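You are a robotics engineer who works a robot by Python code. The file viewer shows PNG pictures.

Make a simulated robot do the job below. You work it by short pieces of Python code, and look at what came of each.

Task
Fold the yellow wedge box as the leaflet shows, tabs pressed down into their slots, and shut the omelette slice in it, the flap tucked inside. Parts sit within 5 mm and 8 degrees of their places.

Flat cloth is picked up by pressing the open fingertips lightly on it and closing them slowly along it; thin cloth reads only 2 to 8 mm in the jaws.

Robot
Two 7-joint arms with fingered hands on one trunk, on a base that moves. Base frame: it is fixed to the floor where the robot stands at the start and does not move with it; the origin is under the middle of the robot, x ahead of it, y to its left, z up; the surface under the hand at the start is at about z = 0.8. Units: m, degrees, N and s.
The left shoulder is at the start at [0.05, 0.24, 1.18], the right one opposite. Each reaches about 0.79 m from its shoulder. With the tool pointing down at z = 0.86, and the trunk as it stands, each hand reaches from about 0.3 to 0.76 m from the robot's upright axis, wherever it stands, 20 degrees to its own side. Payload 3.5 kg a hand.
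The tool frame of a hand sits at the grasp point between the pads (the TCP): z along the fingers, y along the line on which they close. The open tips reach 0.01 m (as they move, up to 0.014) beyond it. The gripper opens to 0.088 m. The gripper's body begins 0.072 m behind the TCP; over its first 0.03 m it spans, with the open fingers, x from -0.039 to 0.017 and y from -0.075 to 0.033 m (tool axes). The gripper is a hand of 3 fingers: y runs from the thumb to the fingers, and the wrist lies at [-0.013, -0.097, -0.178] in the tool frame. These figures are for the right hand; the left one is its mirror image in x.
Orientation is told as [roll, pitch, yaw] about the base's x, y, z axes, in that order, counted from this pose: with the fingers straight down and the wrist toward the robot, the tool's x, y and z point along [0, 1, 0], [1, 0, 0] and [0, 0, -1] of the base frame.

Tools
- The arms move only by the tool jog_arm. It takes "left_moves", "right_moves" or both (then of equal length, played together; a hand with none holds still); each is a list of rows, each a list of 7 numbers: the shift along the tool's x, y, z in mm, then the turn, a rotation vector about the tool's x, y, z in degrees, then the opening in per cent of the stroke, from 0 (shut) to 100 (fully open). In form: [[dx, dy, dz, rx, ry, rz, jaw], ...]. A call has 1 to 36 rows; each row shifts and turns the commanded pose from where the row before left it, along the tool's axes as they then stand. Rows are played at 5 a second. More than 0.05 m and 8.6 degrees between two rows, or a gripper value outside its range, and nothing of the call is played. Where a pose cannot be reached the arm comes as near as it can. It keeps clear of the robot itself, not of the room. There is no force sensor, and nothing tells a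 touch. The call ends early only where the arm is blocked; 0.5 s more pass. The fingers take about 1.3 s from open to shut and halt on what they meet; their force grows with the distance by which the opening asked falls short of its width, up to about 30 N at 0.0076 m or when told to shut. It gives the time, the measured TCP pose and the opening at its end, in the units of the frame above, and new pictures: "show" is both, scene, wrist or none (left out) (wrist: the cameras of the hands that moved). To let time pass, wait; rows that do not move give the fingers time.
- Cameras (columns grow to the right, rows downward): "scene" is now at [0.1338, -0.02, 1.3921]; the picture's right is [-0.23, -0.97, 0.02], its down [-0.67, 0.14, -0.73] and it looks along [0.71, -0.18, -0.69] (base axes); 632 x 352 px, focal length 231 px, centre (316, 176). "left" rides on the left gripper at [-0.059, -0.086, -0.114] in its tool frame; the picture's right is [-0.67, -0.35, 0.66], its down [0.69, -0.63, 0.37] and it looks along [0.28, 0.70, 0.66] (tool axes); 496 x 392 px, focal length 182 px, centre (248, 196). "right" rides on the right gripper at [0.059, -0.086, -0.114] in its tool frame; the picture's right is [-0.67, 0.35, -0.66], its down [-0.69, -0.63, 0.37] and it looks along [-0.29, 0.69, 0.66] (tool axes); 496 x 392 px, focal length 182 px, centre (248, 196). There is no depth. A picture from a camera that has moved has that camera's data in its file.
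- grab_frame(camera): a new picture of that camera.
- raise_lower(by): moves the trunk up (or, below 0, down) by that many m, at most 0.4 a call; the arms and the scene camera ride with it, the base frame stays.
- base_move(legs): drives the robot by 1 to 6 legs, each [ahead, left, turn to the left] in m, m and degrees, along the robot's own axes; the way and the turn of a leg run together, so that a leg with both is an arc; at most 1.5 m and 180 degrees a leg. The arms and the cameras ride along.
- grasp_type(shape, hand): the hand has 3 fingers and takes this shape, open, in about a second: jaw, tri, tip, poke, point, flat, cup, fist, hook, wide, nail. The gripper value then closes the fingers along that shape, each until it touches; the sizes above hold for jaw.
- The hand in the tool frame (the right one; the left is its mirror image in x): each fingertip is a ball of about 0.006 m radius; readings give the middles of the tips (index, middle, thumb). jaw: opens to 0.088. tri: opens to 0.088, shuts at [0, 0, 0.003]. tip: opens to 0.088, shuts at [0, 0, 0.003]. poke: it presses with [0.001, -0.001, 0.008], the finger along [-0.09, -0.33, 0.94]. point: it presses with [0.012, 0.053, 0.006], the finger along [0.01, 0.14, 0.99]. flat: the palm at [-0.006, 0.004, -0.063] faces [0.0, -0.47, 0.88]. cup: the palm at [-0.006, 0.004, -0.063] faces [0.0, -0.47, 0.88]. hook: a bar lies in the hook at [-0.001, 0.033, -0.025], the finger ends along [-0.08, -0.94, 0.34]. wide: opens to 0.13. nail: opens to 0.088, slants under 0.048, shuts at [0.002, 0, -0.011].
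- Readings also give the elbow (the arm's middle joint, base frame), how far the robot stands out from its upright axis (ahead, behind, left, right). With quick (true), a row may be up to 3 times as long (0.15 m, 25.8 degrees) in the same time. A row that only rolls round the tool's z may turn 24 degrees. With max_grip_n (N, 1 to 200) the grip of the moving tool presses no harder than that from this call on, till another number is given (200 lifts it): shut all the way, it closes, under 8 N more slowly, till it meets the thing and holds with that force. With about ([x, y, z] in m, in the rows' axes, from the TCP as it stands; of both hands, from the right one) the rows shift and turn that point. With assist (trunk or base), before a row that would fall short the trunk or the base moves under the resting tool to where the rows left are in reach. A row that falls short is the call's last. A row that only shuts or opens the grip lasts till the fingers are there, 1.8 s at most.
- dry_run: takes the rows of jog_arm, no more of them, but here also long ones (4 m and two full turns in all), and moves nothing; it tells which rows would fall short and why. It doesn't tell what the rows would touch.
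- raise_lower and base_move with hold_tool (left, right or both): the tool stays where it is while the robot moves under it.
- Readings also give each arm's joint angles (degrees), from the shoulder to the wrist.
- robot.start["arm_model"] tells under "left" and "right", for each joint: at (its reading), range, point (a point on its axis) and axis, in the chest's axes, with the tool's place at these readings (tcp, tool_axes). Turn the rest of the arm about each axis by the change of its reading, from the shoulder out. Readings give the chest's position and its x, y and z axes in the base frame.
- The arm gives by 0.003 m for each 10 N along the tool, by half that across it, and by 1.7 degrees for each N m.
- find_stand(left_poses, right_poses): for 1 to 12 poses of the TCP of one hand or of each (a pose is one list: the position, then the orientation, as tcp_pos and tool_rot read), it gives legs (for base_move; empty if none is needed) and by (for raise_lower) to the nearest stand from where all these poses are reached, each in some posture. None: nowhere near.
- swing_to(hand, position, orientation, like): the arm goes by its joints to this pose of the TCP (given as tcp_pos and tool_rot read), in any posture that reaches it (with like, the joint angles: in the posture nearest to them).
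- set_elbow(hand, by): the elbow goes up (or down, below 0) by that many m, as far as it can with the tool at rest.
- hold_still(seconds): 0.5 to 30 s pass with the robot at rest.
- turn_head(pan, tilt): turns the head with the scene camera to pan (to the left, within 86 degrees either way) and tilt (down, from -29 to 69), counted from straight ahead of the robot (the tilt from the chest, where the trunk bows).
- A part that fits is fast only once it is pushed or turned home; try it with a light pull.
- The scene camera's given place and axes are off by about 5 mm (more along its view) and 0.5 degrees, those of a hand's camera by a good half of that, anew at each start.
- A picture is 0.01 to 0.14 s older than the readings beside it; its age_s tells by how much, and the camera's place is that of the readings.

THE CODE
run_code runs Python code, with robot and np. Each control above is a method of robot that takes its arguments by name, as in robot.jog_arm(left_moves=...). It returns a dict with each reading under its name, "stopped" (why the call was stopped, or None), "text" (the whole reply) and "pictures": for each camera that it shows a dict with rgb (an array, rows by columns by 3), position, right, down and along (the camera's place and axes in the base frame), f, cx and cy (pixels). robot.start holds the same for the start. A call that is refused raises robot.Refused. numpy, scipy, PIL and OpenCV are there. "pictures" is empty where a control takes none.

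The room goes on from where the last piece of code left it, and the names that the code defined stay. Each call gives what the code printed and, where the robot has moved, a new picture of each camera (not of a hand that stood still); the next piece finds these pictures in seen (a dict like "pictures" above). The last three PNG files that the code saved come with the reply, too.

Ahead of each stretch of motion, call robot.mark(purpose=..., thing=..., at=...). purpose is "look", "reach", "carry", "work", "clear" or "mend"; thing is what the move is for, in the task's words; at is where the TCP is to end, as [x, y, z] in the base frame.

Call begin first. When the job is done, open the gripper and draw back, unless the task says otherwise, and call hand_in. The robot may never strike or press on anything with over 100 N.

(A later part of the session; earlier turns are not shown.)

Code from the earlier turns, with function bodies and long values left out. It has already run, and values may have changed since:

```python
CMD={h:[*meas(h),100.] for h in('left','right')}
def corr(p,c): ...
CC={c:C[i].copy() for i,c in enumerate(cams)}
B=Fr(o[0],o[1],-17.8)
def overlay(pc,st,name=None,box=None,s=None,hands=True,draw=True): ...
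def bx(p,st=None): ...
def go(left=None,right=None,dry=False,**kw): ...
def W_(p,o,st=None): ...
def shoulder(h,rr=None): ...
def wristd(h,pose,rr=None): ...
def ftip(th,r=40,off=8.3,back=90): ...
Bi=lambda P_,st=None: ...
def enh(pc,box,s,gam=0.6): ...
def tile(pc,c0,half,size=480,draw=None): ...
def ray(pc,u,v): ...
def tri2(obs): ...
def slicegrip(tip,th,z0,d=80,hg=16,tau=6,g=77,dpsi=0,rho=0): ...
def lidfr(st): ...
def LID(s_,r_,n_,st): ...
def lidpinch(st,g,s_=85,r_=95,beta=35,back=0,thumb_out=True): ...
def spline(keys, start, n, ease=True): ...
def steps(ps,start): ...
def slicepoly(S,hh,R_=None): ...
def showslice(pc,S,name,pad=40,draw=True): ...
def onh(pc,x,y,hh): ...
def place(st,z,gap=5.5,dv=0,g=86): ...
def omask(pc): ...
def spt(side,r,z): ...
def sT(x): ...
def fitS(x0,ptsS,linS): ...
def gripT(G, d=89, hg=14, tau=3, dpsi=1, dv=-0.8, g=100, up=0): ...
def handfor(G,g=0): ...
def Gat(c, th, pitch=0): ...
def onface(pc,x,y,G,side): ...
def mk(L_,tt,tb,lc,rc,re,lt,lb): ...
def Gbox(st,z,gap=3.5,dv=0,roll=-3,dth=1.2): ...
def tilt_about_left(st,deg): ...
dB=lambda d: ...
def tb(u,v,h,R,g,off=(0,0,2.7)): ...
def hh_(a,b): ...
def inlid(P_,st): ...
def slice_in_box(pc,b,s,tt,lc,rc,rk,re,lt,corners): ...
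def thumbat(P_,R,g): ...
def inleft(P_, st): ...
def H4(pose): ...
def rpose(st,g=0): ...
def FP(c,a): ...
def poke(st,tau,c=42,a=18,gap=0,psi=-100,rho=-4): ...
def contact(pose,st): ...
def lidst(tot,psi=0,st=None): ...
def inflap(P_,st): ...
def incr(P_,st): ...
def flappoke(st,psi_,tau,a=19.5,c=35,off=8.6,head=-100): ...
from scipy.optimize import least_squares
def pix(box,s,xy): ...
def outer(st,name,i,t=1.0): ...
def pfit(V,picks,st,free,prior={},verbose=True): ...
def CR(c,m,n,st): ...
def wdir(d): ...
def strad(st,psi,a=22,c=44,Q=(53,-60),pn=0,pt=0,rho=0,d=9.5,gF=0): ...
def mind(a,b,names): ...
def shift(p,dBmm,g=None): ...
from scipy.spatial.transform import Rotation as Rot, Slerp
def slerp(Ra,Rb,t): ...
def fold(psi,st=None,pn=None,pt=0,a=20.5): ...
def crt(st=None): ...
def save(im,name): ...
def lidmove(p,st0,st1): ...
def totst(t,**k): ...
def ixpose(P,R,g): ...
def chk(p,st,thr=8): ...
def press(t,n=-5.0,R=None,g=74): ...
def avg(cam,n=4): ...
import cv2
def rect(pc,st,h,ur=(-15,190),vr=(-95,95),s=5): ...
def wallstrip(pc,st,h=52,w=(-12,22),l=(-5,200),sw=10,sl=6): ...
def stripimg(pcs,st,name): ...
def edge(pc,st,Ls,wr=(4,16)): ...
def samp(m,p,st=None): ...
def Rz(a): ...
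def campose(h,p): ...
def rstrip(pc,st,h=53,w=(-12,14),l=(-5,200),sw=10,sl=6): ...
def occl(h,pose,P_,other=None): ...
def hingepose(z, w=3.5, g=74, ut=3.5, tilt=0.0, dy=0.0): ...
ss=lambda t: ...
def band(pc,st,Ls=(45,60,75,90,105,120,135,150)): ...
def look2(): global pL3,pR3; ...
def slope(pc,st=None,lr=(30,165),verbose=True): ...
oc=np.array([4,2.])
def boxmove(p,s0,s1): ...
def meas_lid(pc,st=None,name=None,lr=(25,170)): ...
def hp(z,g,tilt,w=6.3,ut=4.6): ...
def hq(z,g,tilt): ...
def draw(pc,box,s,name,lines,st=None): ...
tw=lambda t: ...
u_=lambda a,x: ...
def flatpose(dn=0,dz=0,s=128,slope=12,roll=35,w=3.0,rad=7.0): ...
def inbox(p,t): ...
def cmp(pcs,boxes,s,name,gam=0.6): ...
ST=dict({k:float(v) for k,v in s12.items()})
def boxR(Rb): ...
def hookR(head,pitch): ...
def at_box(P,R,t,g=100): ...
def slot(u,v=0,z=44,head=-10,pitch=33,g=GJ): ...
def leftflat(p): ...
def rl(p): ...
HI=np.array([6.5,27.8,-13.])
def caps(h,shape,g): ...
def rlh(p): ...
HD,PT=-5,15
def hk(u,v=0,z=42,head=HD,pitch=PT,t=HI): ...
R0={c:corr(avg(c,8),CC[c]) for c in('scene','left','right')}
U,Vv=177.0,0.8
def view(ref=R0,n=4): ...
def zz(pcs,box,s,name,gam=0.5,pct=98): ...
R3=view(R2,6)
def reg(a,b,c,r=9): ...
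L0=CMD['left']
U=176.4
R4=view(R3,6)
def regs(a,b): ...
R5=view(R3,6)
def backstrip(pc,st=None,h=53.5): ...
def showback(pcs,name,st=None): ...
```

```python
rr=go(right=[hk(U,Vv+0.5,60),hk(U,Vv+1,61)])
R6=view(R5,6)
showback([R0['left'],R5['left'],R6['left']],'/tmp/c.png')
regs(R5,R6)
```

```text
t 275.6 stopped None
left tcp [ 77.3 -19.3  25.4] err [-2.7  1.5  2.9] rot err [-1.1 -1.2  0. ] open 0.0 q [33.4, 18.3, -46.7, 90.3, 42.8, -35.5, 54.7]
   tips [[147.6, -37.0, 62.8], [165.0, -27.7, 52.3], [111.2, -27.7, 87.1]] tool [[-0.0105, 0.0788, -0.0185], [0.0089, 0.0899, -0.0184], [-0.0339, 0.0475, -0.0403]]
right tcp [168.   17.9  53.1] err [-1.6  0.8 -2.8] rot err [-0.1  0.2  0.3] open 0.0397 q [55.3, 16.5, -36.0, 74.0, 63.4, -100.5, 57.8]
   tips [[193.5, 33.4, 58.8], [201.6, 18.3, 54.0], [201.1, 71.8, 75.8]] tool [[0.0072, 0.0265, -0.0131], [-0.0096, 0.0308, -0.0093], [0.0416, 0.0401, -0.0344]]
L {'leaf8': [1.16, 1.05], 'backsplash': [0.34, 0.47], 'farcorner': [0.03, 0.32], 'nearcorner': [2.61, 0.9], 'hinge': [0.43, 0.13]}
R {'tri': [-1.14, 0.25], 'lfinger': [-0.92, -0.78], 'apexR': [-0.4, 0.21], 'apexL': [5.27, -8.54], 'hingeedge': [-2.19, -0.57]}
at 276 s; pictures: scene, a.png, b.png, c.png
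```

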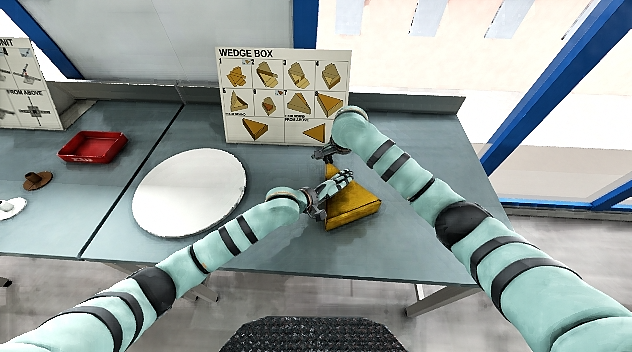

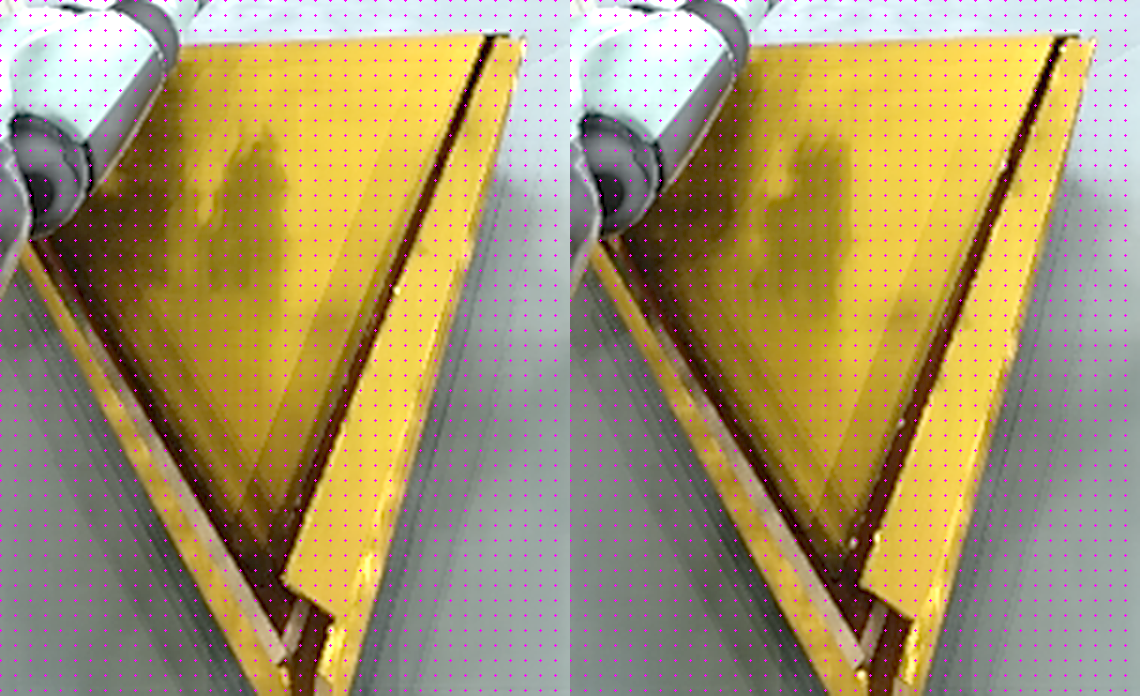

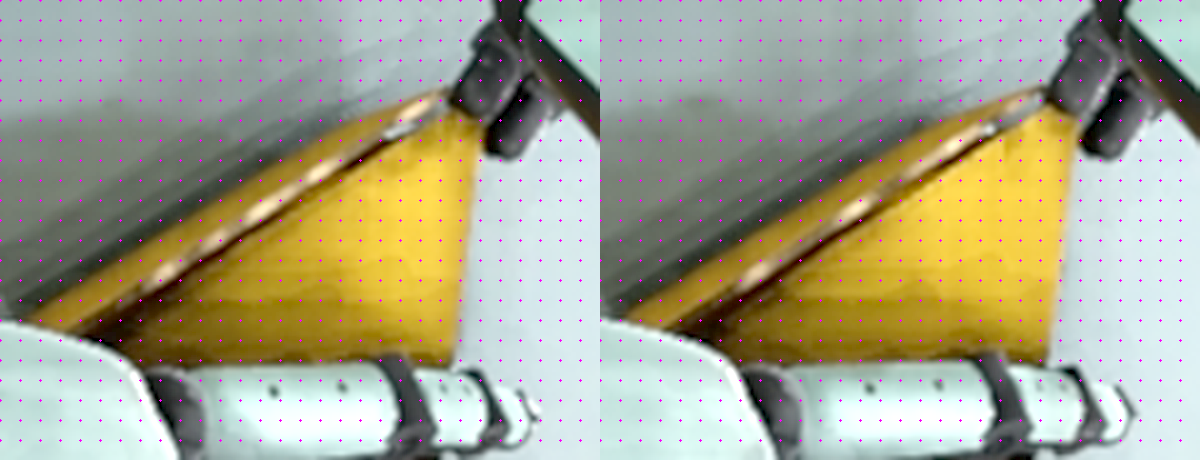

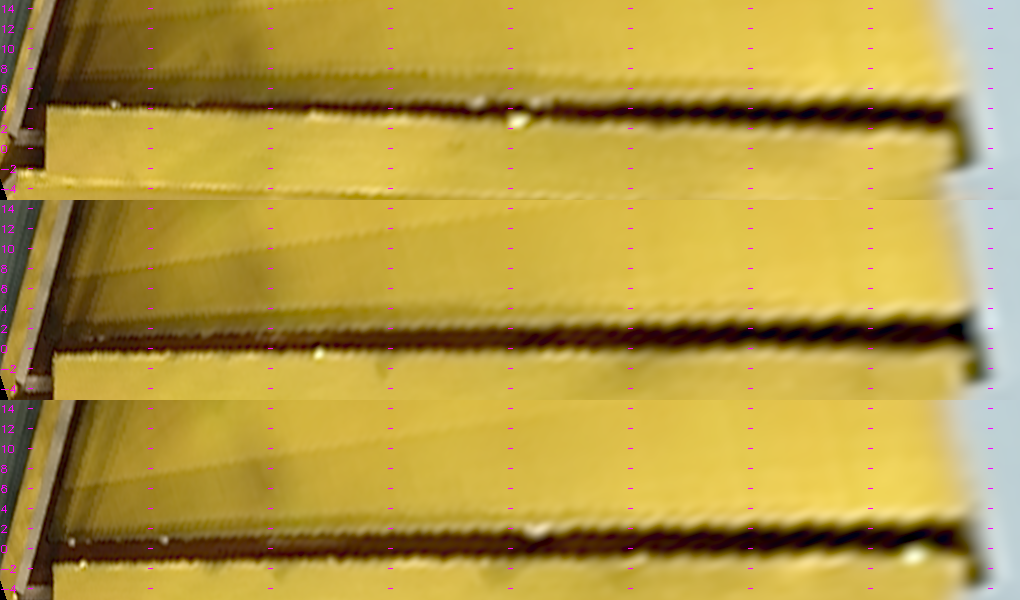

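```python
rr=go(right=[hk(U,Vv+1.2,62)])
R7=view(R6,8)
showback([R0['left'],R5['left'],R6['left'],R7['left']],'/tmp/c.png')
regs(R6,R7)
```

```text
t 276.3 stopped None
left tcp [ 80.6 -19.1  27. ] err [0.6 1.8 4.5] rot err [-1.3 -1.6  0.3] open 0.0 q [33.4, 18.3, -46.5, 90.5, 42.6, -35.3, 54.6]
   tips [[150.9, -36.3, 64.9], [168.3, -26.9, 54.5], [114.2, -27.1, 88.9]] tool [[-0.0105, 0.0788, -0.0185], [0.0089, 0.0899, -0.0184], [-0.0339, 0.0475, -0.0403]]
right tcp [167.9  17.9  53.5] err [-1.6  0.6 -3.4] rot err [0.  0.3 0.2] open 0.0396 q [55.4, 16.5, -35.9, 74.0, 63.6, -100.8, 57.9]
   tips [[193.5, 33.4, 59.2], [201.5, 18.3, 54.3], [201.1, 71.8, 76.2]] tool [[0.0072, 0.0265, -0.0131], [-0.0096, 0.0308, -0.0093], [0.0416, 0.0401, -0.0344]]
L {'leaf8': [2.84, 2.62], 'backsplash': [0.86, 2.01], 'farcorner': [1.11, 3.56], 'nearcorner': [3.26, 3.13], 'hinge': [-3.47, 2.09]}
R {'tri': [0.07, 0.05], 'lfinger': [-0.99, 0.22], 'apexR': [-0.03, 0.0], 'apexL': [0.25, -0.04], 'hingeedge': [-0.16, 0.9]}
at 276 s; pictures: scene, a.png, b.png, c.png
```

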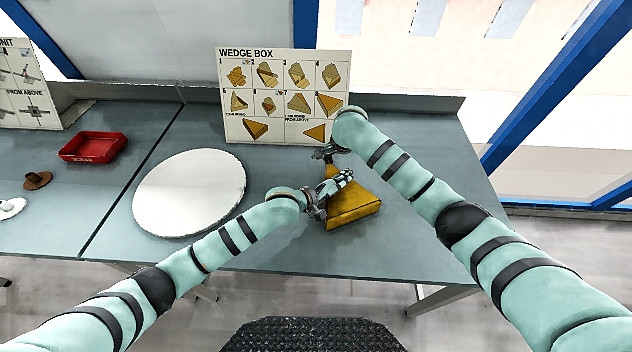

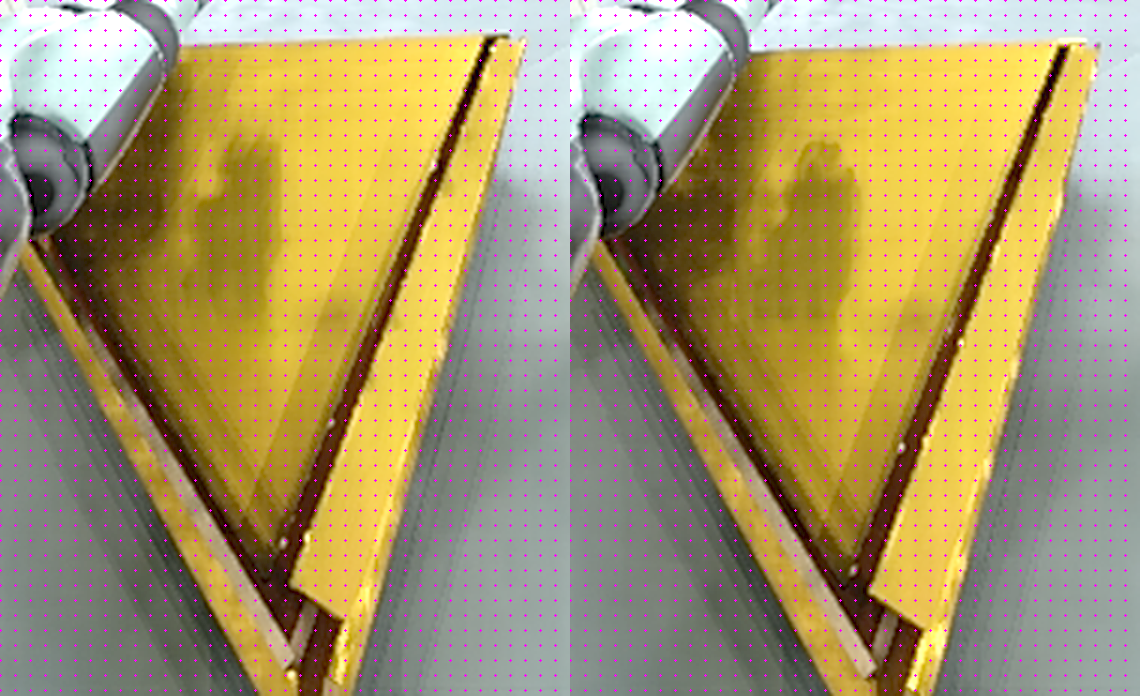

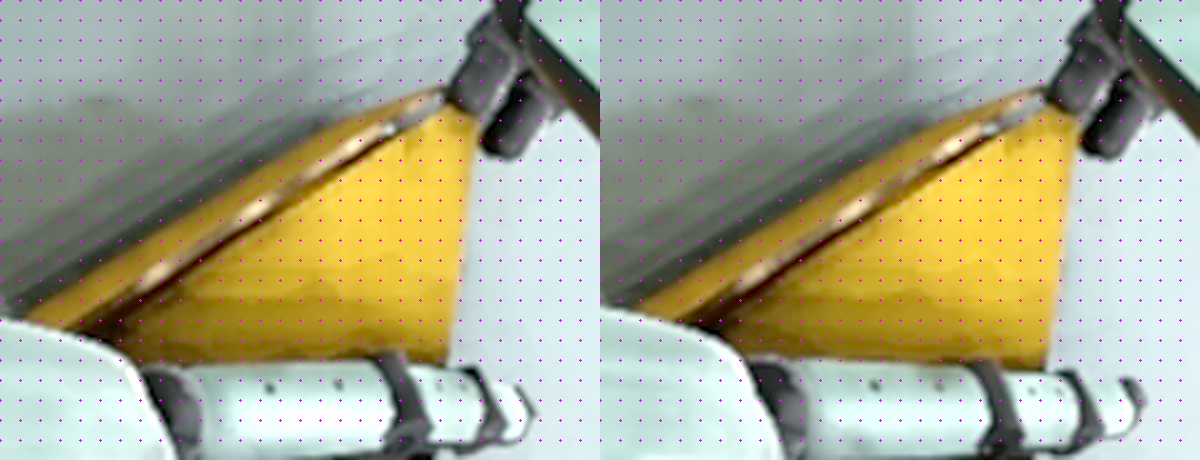

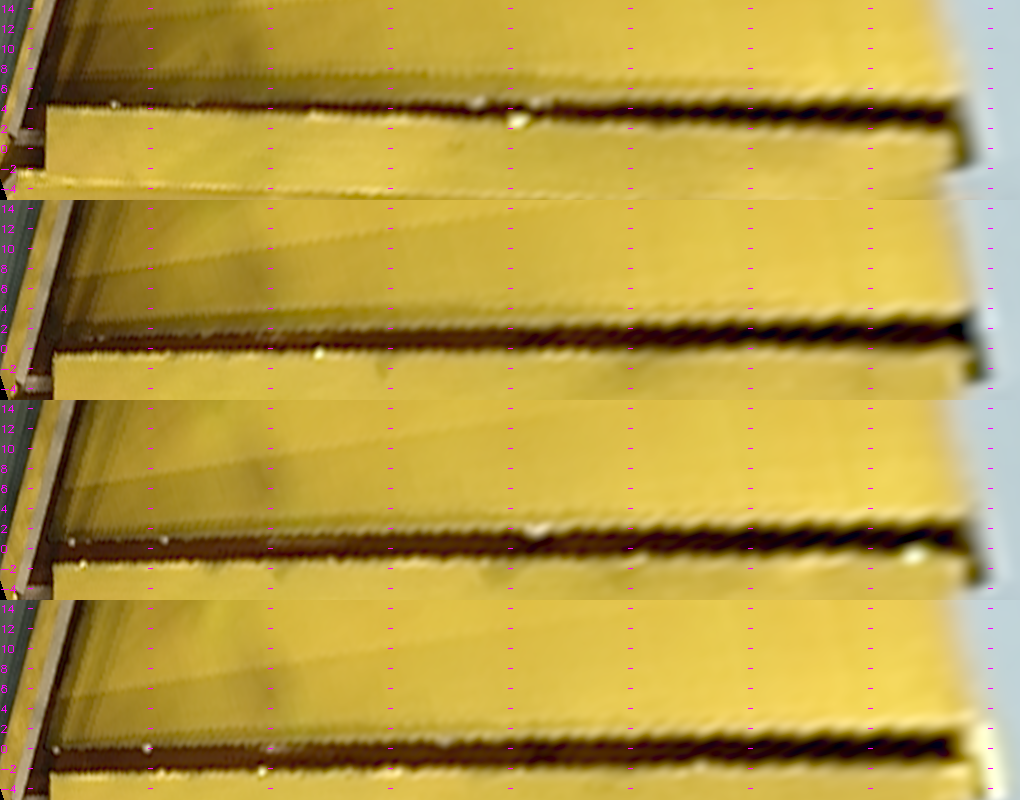

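```python
rr=go(right=[hk(U,Vv+1.2,63)])
R8=view(R7,8)
showback([R5['left'],R6['left'],R7['left'],R8['left']],'/tmp/c.png')
regs(R7,R8)
```

```text
t 277.0 stopped None
left tcp [ 78.6 -19.9  26.7] err [-1.4  1.   4.2] rot err [-1.2 -1.6  0.1] open 0.0 q [33.4, 18.3, -46.6, 90.4, 42.6, -35.3, 54.5]
   tips [[148.7, -37.3, 64.6], [166.6, -29.7, 54.3], [112.1, -28.1, 88.6]] tool [[-0.0105, 0.0788, -0.0185], [0.0079, 0.0908, -0.0173], [-0.0339, 0.0475, -0.0403]]
right tcp [169.7  17.7  53.8] err [ 0.2  0.4 -4.1] rot err [0.  0.2 0.1] open 0.0396 q [55.6, 16.5, -35.8, 74.0, 63.8, -101.0, 57.9]
   tips [[197.4, 32.3, 60.2], [203.2, 18.1, 54.7], [202.9, 71.5, 76.6]] tool [[0.0057, 0.0281, -0.0143], [-0.0096, 0.0308, -0.0093], [0.0416, 0.0401, -0.0344]]
L {'leaf8': [-2.3, -0.9], 'backsplash': [-0.88, -0.76], 'farcorner': [-1.85, -2.63], 'nearcorner': [-8.79, -2.8], 'hinge': [-0.5, -1.85]}
R {'tri': [-2.01, 1.33], 'lfinger': [0.44, 0.08], 'apexR': [0.18, -0.05], 'apexL': [0.38, 0.32], 'hingeedge': [1.1, -1.53]}
at 277 s; pictures: scene, a.png, b.png, c.png
```

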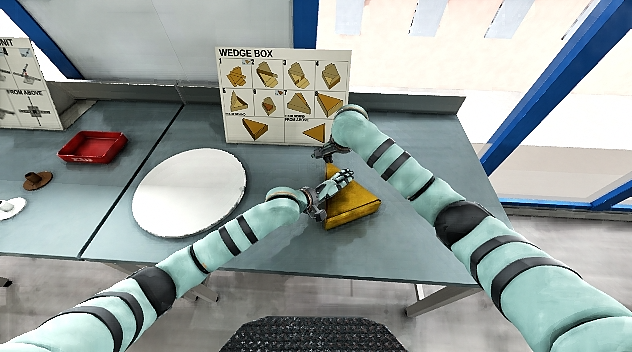

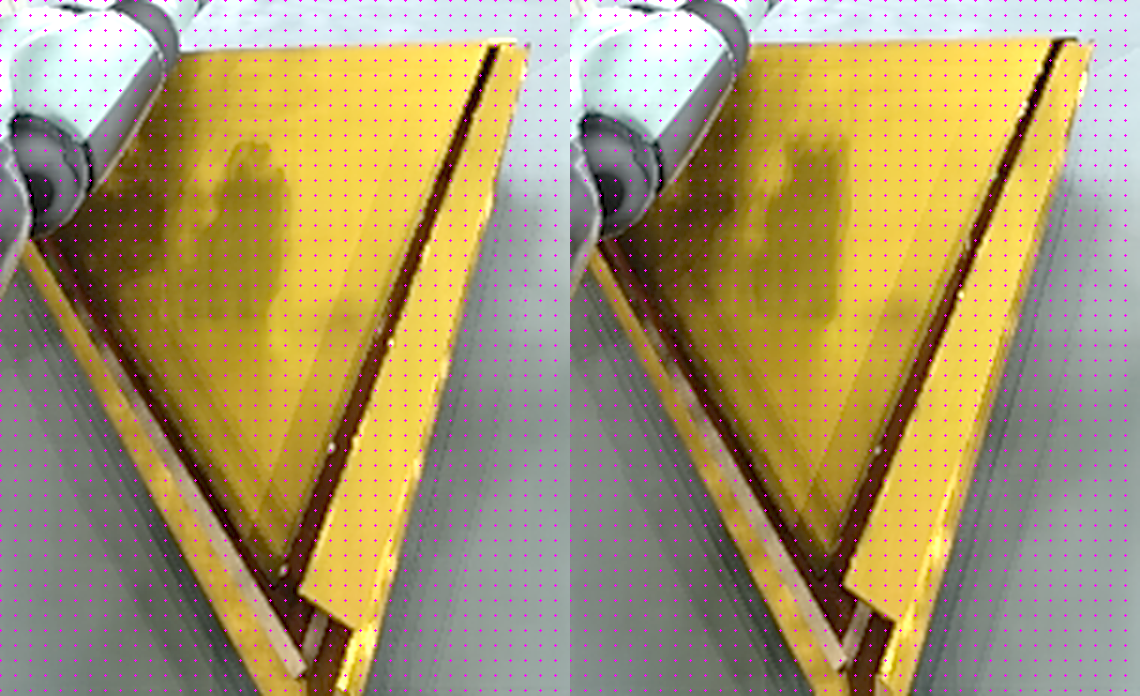

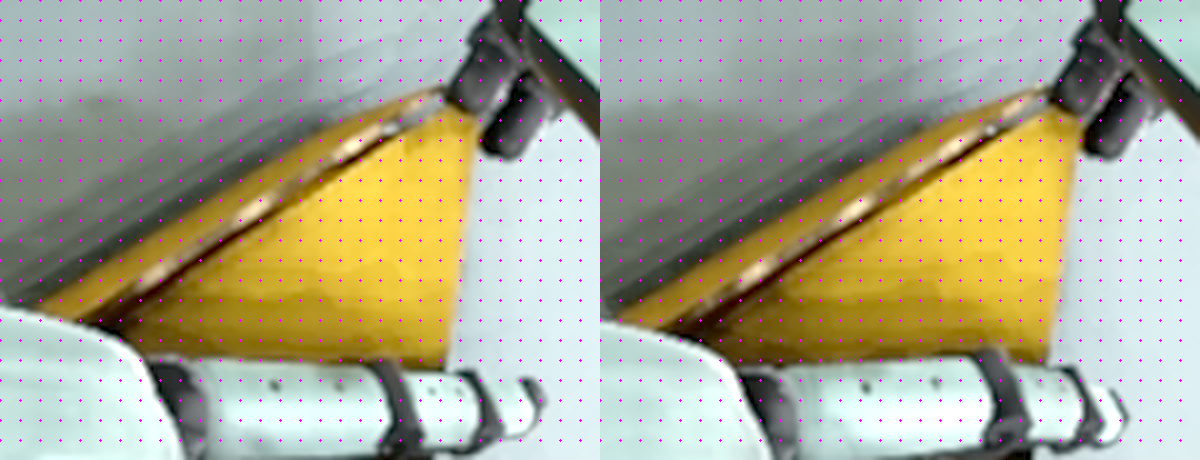

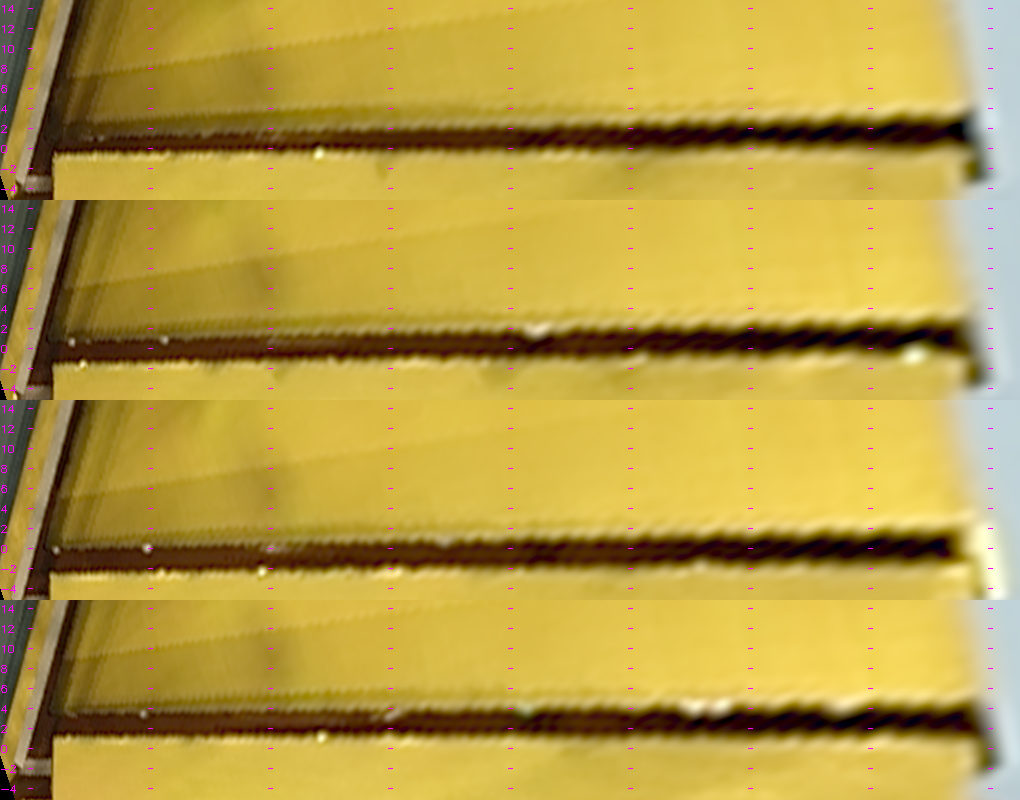

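```python
def showwall(pcs,name,st=None,l=(-8,85),w=(-8,18),gam=0.5):
    out=[]
    for pc in pcs:
        ls,ws,im=wallstrip(pc,st or ST,w=w,l=l,sl=11); im=np.ascontiguousarray((255*np.clip(im/150,0,1)**gam).astype('uint8'))
        for w_ in range(w[0]+2,w[1],2):
            y=int((w_-ws[0])*10); cv2.putText(im,str(w_),(0,y+4),0,0.35,(255,0,255),1)
            for l_ in range(0,l[1],20): x=int((l_-ls[0])*11); cv2.line(im,(x-2,y),(x+2,y),(255,0,255),1)
        out.append(im)
    save(np.vstack(out),name)
R8={c:corr(avg(c,16),CC[c]) for c in('scene','left','right')}
showwall([R0['left'],R5['left'],R7['left'],R8['left']],'/tmp/a.png')
zz([R0['left'],R8['left']],(225,320,295,392),8,'/tmp/b.png',gam=0.45)
zz([R0['scene'],R8['scene']],(315,160,390,235),8,'/tmp/c.png',gam=0.7)
```

```text
at 277 s; pictures: a.png, b.png, c.png
```

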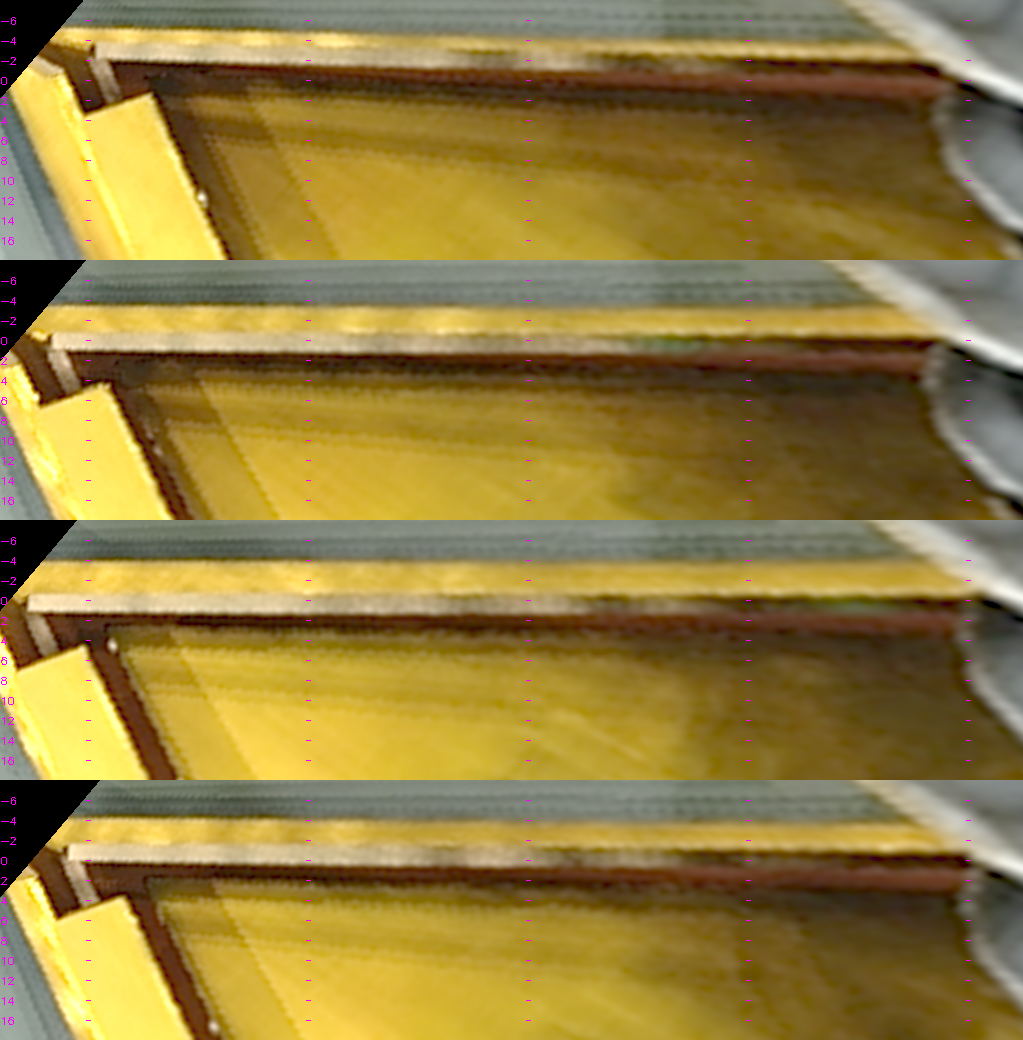

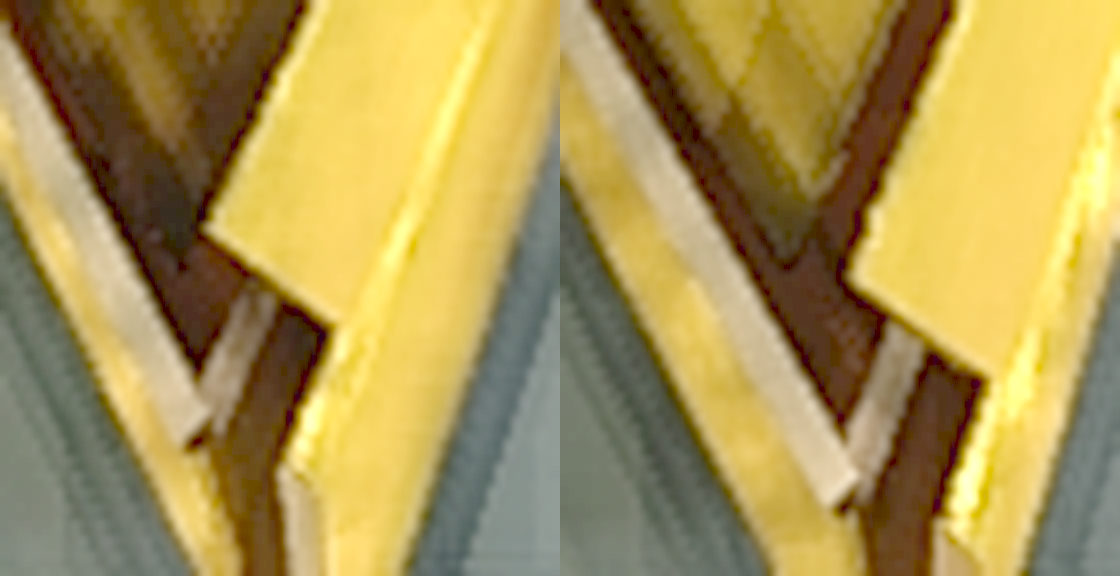

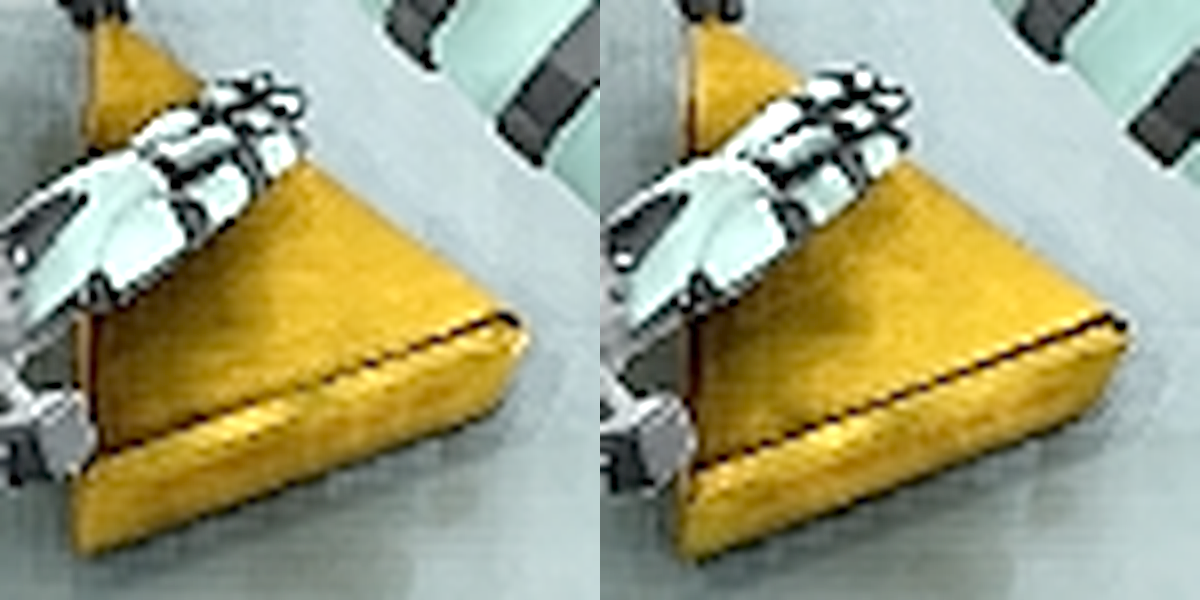

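```python
robot.mark(purpose='clear',thing='lid of the yellow wedge box',at=[float(x) for x in hk(196,-8,100)[0]])
path=[hk(U,1.8,60.5),hk(U+0.3,1.6,58),hk(U+1.2,1.4,55.8),hk(U+5,1.2,55),hk(U+12,0,58),hk(194,-3,75),hk(196,-8,100)]
rr=go(right=path)
R9={c:corr(avg(c,12),CC[c]) for c in('scene','left','right')}
showback([R0['left'],R8['left'],R9['left']],'/tmp/a.png')
zz([R8['left'],R9['left']],(225,320,295,392),8,'/tmp/b.png',gam=0.45)
zz([R8['scene'],R9['scene']],(315,160,390,235),8,'/tmp/c.png',gam=0.7)
```

```text
t 279.0 stopped None
left tcp [ 80.3 -18.5  25.9] err [0.3 2.4 3.4] rot err [-1.1 -1.   0.3] open 0.0 q [33.6, 18.3, -46.7, 90.1, 43.2, -35.6, 54.8]
   tips [[149.2, -35.7, 59.8], [167.6, -27.3, 51.3], [114.5, -26.7, 87.5]] tool [[-0.0089, 0.0765, -0.0161], [0.0088, 0.0893, -0.0169], [-0.0339, 0.0475, -0.0403]]
right tcp [191.6  12.3  93.2] err [ 0.1 -3.1 -1.7] rot err [ 0.2 -0.1  0.3] open 0.0397 q [60.4, 16.8, -33.1, 71.2, 67.4, -104.0, 57.1]
   tips [[217.7, 27.6, 100.4], [225.1, 12.8, 94.3], [224.5, 66.2, 116.4]] tool [[0.0068, 0.0267, -0.0145], [-0.0096, 0.0308, -0.0093], [0.0416, 0.0401, -0.0344]]
at 279 s; pictures: scene, right, a.png, b.png, c.png
```

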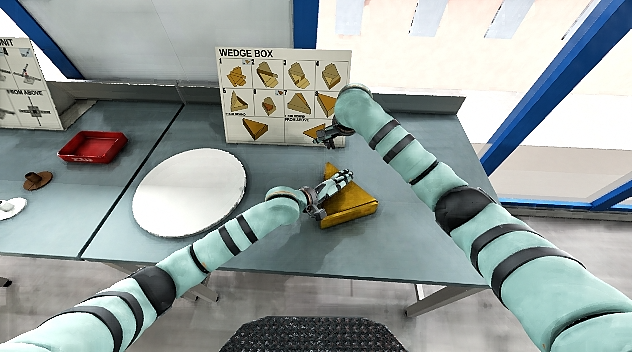

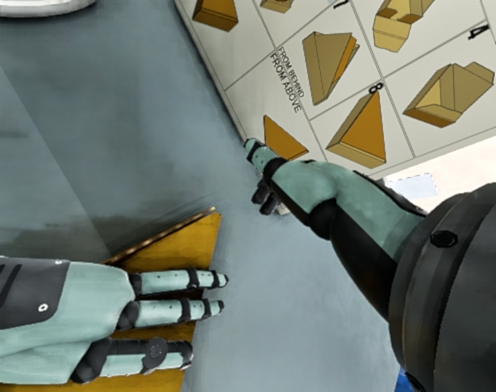

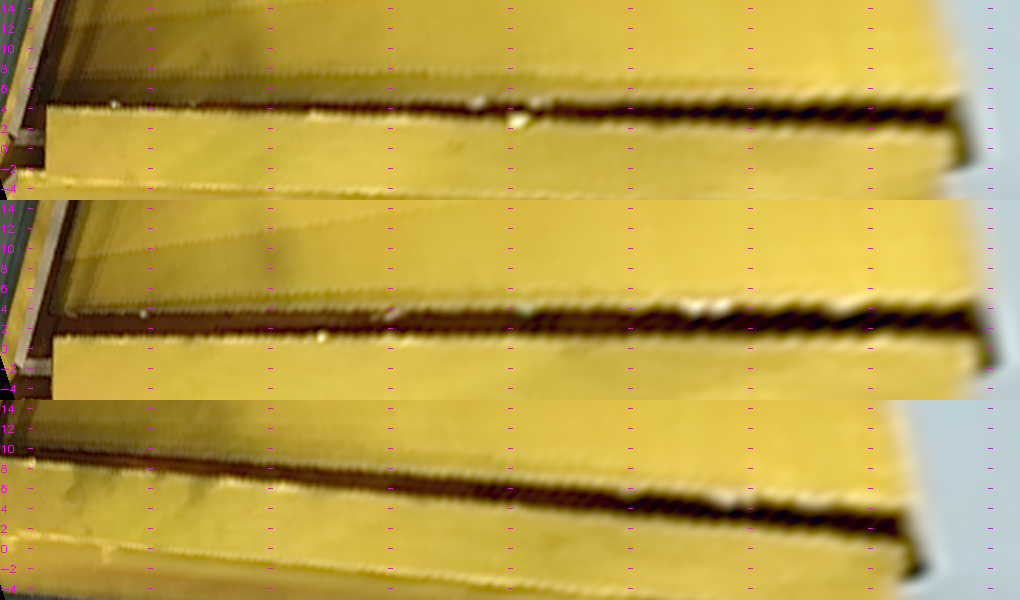

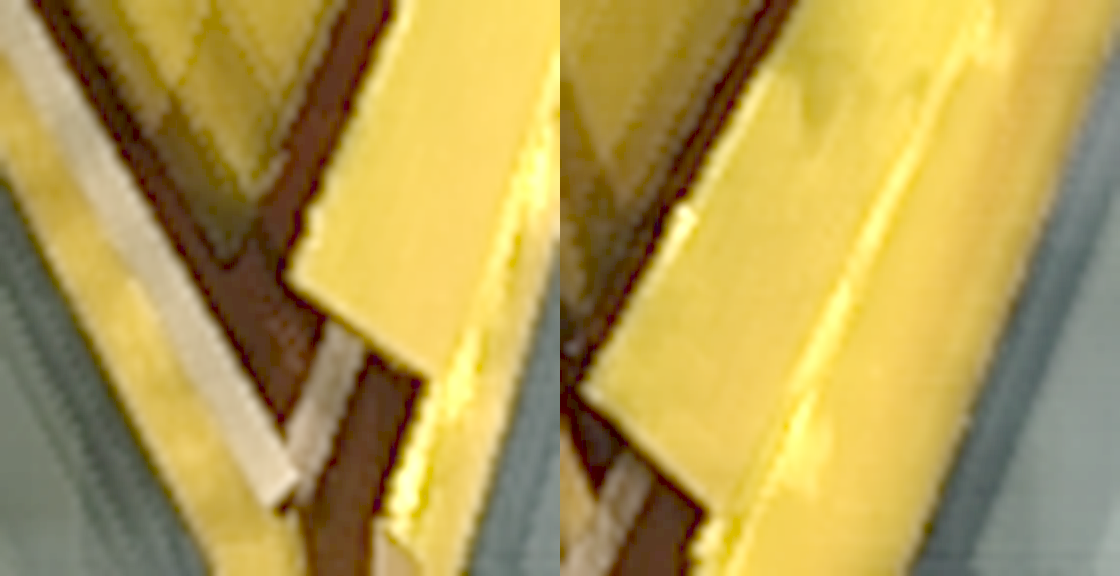

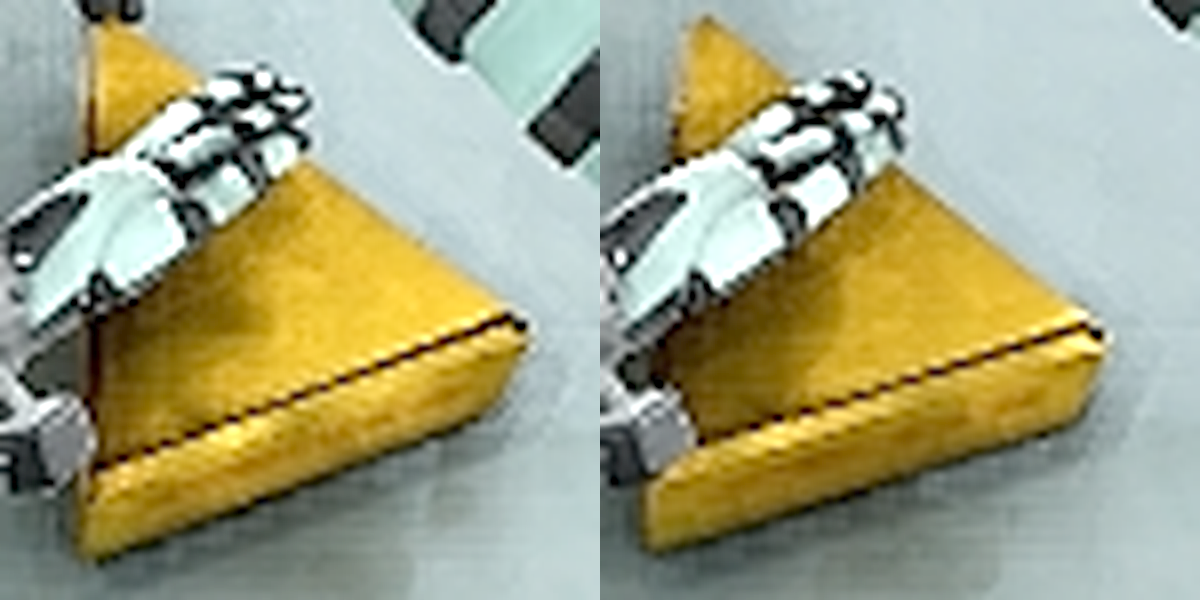

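```python
print(oc if 'oc' in globals() else None)
overlay(R9['left'],ST,'/tmp/a.png',box=(160,160,360,392),s=4,draw=False,hands=False)
overlay(R9['right'],ST,'/tmp/b.png',box=(90,190,240,300),s=7,hands=False)
overlay(R9['scene'],ST,'/tmp/c.png',box=(310,155,390,235),s=11,hands=False)
```

```text
[4. 2.]
/tmp/a.png (160, 160, 360, 392) 4
/tmp/b.png (90, 190, 240, 300) 7
/tmp/c.png (310, 155, 390, 235) 11
at 279 s; pictures: a.png, b.png, c.png
```

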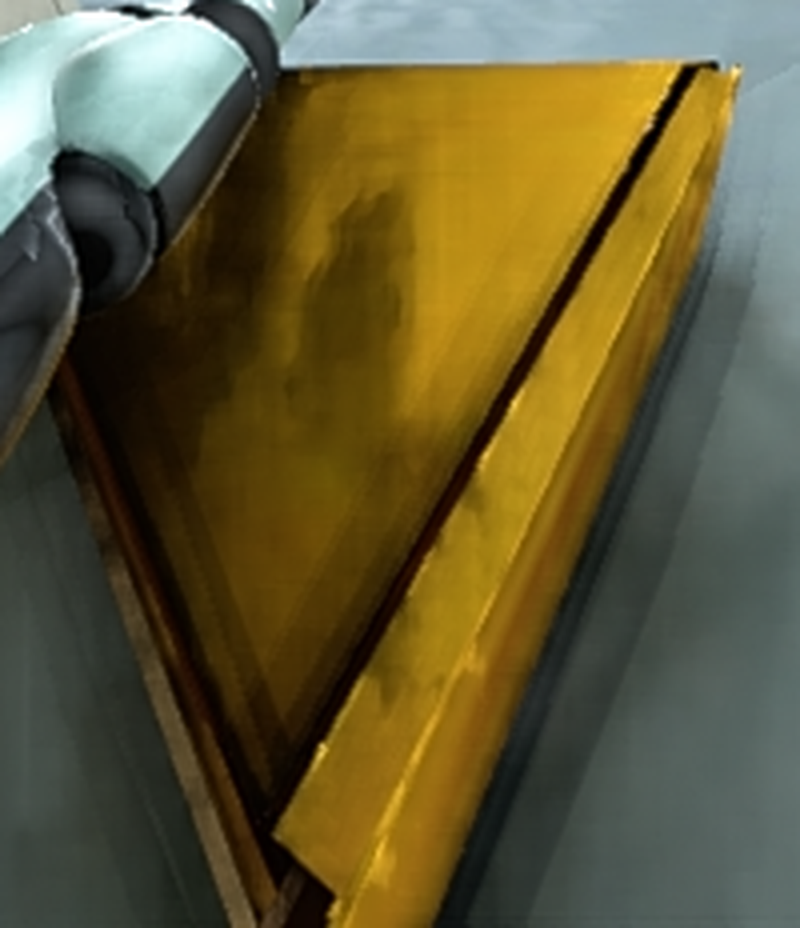

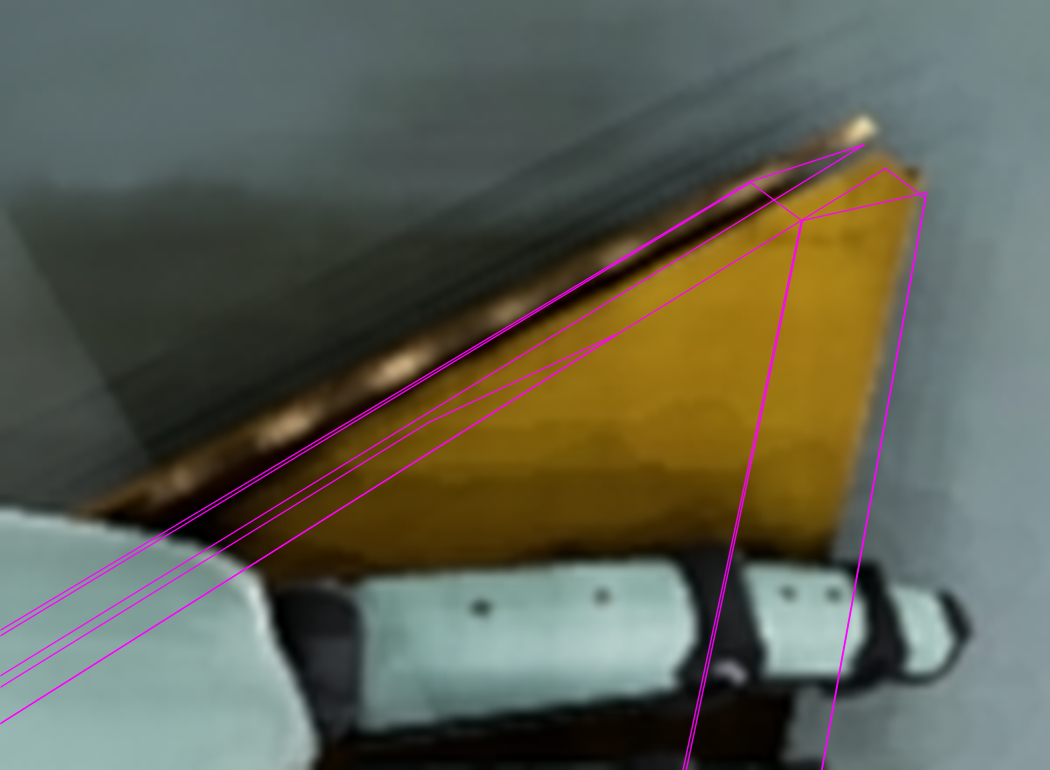

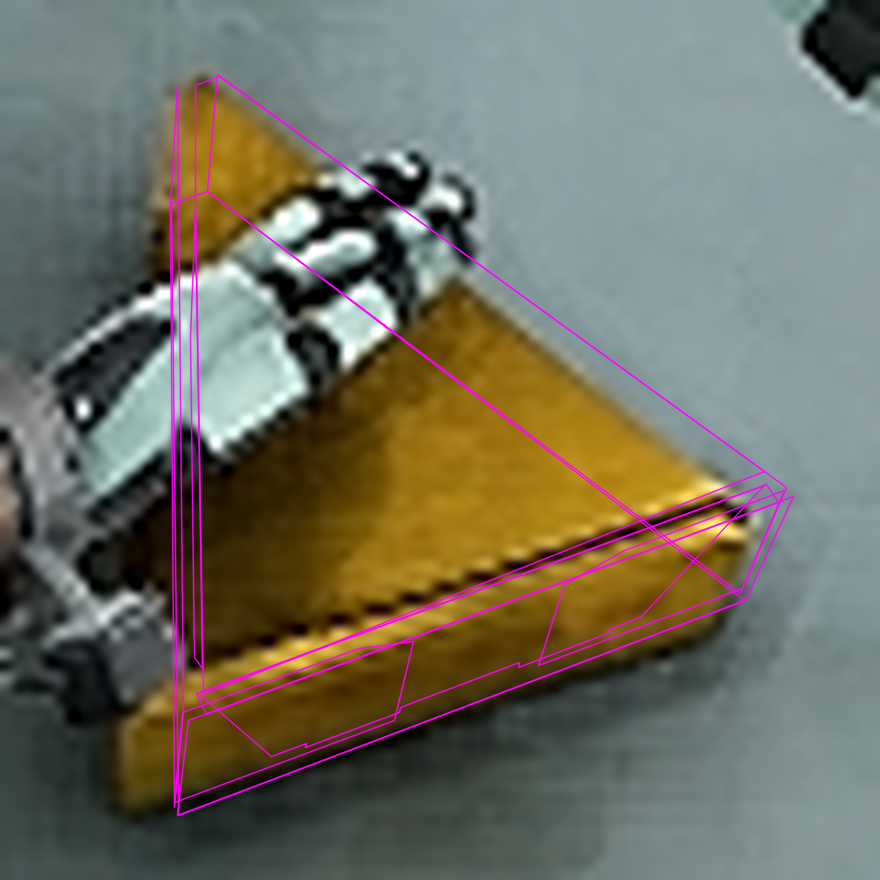

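```python
def boxfrom(pc,near,far,st0=ST):
    # strip's inner top corners picked in the picture -> pose
    a=onh(pc,*near,53.5); b=onh(pc,*far,53.5); d=(a-b)[:2]; th=np.degrees(np.arctan2(-d[0],d[1]))
    s={**st0,'th':th}; cur=bx(np.array([5.5,76,53.5]),s); s['x']+=a[0]-cur[0]; s['y']+=a[1]-cur[1]
    return s,np.linalg.norm(d)
def gapfit(pc,st,name=''):
    from scipy.ndimage import gaussian_filter
    us,vs,im=backstrip(pc,st); g=gaussian_filter(im[...,1].astype(float),(1,8))
    cb=Bi(B.l(pc['position']),st); rows=[]
    for j in range(len(vs)):
        if not -66<vs[j]<66 or j%12: continue
        col=g[:,j]; m=(us>1)&(us<14); i=np.where(m)[0][col[m].argmin()]; lo=col[i]
        hs=np.median(col[i-45:i-25]); hl=np.median(col[i+18:i+32])
        a=i
        while col[a]<(lo+hs)/2: a-=1
        b=i
        while col[b]<(lo+hl)/2 and b<len(us)-1: b+=1
        ua=np.interp((lo+hs)/2,[col[a+1],col[a]],[us[a+1],us[a]]); ub=np.interp((lo+hl)/2,[col[b-1],col[b]],[us[b-1],us[b]])
        rows.append((vs[j],ua,ub))
    r=np.array(rows); pa=np.polyfit(r[:,0],r[:,1],1); pb=least_squares(lambda p:p[0]*r[:,0]+p[1]-r[:,2],[0,8],loss='soft_l1',f_scale=0.15).x
    k=(8.8-cb[0])/(cb[2]-53.5); sl=pb[0]-pa[0]
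    print(name,'cam',cb.round(),'strip',pa.round(4).tolist(),'gap at 66/0/-66',[round(float(np.polyval(pb-pa,v)),2) for v in(66,0,-66)],'k',round(k,3),'slope %.4f'%sl,'delta if parallel %.2f'%np.degrees(-sl/k/0.919*1.07))
    return sl,k
def autost(pc,st):
    for it in range(2):
        from scipy.ndimage import gaussian_filter
        us,vs,im=backstrip(pc,st); g=gaussian_filter(im[...,1].astype(float),(2,8)); d=np.gradient(g,axis=0)
        J=[j for j in range(0,len(vs),12) if abs(vs[j])<66]; e=np.array([us[d[:,j].argmin()] for j in J])
        p=least_squares(lambda p:p[0]*vs[J]+p[1]-e,[0,4],loss='soft_l1',f_scale=0.2).x
        q=bx(np.array([p[1]-5.5,0,0]),st); st={**st,'x':q[0],'y':q[1],'th':st['th']-np.degrees(p[0])}
    return st
SS={}
for n,Rr in dict(R0=R0,R3=R3,R5=R5,R6=R6,R7=R7,R8=R8,R9=R9).items():
    SS[n]=autost(Rr['left'],ST); gapfit(Rr['left'],SS[n],n+' th %.1f'%SS[n]['th'])
```

```text
R0 th 21.1 cam [-14.  96. 131.] strip [-0.001, 5.5408] gap at 66/0/-66 [0.7, 1.85, 3.0] k 0.297 slope -0.0175 delta if parallel 3.92
R3 th 22.0 cam [-10.  97. 131.] strip [-0.0005, 5.5452] gap at 66/0/-66 [1.12, 2.19, 3.27] k 0.245 slope -0.0163 delta if parallel 4.46
R5 th 22.3 cam [ -9.  96. 130.] strip [-0.001, 5.5373] gap at 66/0/-66 [1.73, 2.49, 3.25] k 0.24 slope -0.0115 delta if parallel 3.19
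R6 th 22.5 cam [ -9.  97. 130.] strip [-0.0011, 5.5301] gap at 66/0/-66 [2.36, 2.81, 3.25] k 0.229 slope -0.0068 delta if parallel 1.97
R7 th 22.5 cam [ -8.  98. 132.] strip [-0.0006, 5.5372] gap at 66/0/-66 [2.47, 2.93, 3.39] k 0.218 slope -0.0070 delta if parallel 2.14
R8 th 22.0 cam [-11.  96. 131.] strip [-0.0011, 5.5451] gap at 66/0/-66 [2.38, 2.81, 3.24] k 0.256 slope -0.0065 delta if parallel 1.70
R9 th 18.8 cam [-19.  97. 130.] strip [-0.001, 5.5331] gap at 66/0/-66 [1.8, 2.49, 3.19] k 0.357 slope -0.0105 delta if parallel 1.97
at 279 s; pictures: none, as the robot has not moved
```

```python
a0=onh(R0['right'],*pix((180,140,330,270),7,(511,443)),52); a9=onh(R9['right'],*pix((90,190,240,300),7,(862,128)),52)
print('wall end R0',Bi(a0),'now',Bi(a9))
ST_old=dict(ST)
ST={**ST,'th':SS['R9']['th']}
cur=bx(np.array([176.1,5.8,52]),ST); tgt=bx(np.array([176.1,5.8,52])+(Bi(a9,ST_old)-Bi(a0,ST_old))*[1,1,0]+[0.5,0.8,0],ST_old)
ST['x']+=tgt[0]-cur[0]; ST['y']+=tgt[1]-cur[1]; ST['lid']=92.
print({k:round(ST[k],1) for k in('x','y','th')})
def hk(u,v=0,z=42,head=HD,pitch=PT,t=HI,roll=4):
    Rw=hookR(head,pitch); ax=B.R@(bx(np.array([1.,0,0]),ST)-bx(np.zeros(3),ST))
    return at_box((u,v,z),Rot.from_rotvec(ax*np.radians(roll)).as_matrix()@Rw,t,100)
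path=[hk(195,-3,80),hk(193,-1,60),hk(190,0,50),hk(187,0,48)]
print([rlh(p) for p in path],rlh(hk(177,0,48)),(Bi(B.l(path[-1][0]+path[-1][1]@(HI+[10,0,0])/1000))))
robot.mark(purpose='mend',thing='lid of the yellow wedge box',at=[float(x) for x in hk(178,0,58)[0]])
rr=go(right=path)
Q0={c:corr(avg(c,8),CC[c]) for c in('left','right')}
zz([R0['right'],Q0['right']],(235,178,285,228),12,'/tmp/a.png')
overlay(Q0['right'],ST,'/tmp/b.png',box=(180,140,330,270),s=7)
```

```text
wall end R0 [175.87   8.76  51.7 ] now [177.88   8.09  51.7 ]
{'x': np.float64(32.2), 'y': np.float64(-25.5), 'th': np.float64(18.8)}
[(66, 'md_tip'), (58, 'th_base'), (48, 'th_base'), (45, 'th_base')] (39, 'th_base') [187.87   9.94  48.69]
t 280.3 stopped None
left tcp [ 80.6 -18.3  25.8] err [0.6 2.6 3.3] rot err [-1.  -0.9  0.5] open 0.0 q [33.5, 18.3, -46.6, 90.1, 43.0, -35.6, 54.9]
   tips [[150.6, -35.1, 60.7], [165.5, -27.6, 49.5], [114.9, -26.4, 87.3]] tool [[-0.0092, 0.0776, -0.0171], [0.0085, 0.0869, -0.0151], [-0.0339, 0.0475, -0.0403]]
right tcp [182.   22.3  42.4] err [ 0.6  0.6 -0.3] rot err [ 0.3 -0.   0.2] open 0.0397 q [55.9, 15.1, -34.2, 68.4, 62.5, -94.9, 56.0]
   tips [[209.1, 35.5, 49.9], [215.5, 20.7, 42.6], [218.6, 72.5, 68.1]] tool [[0.0068, 0.0267, -0.0145], [-0.0096, 0.0308, -0.0093], [0.0416, 0.0401, -0.0344]]
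/tmp/b.png (180, 140, 330, 270) 7
at 280 s; pictures: scene, right, a.png, b.png
```

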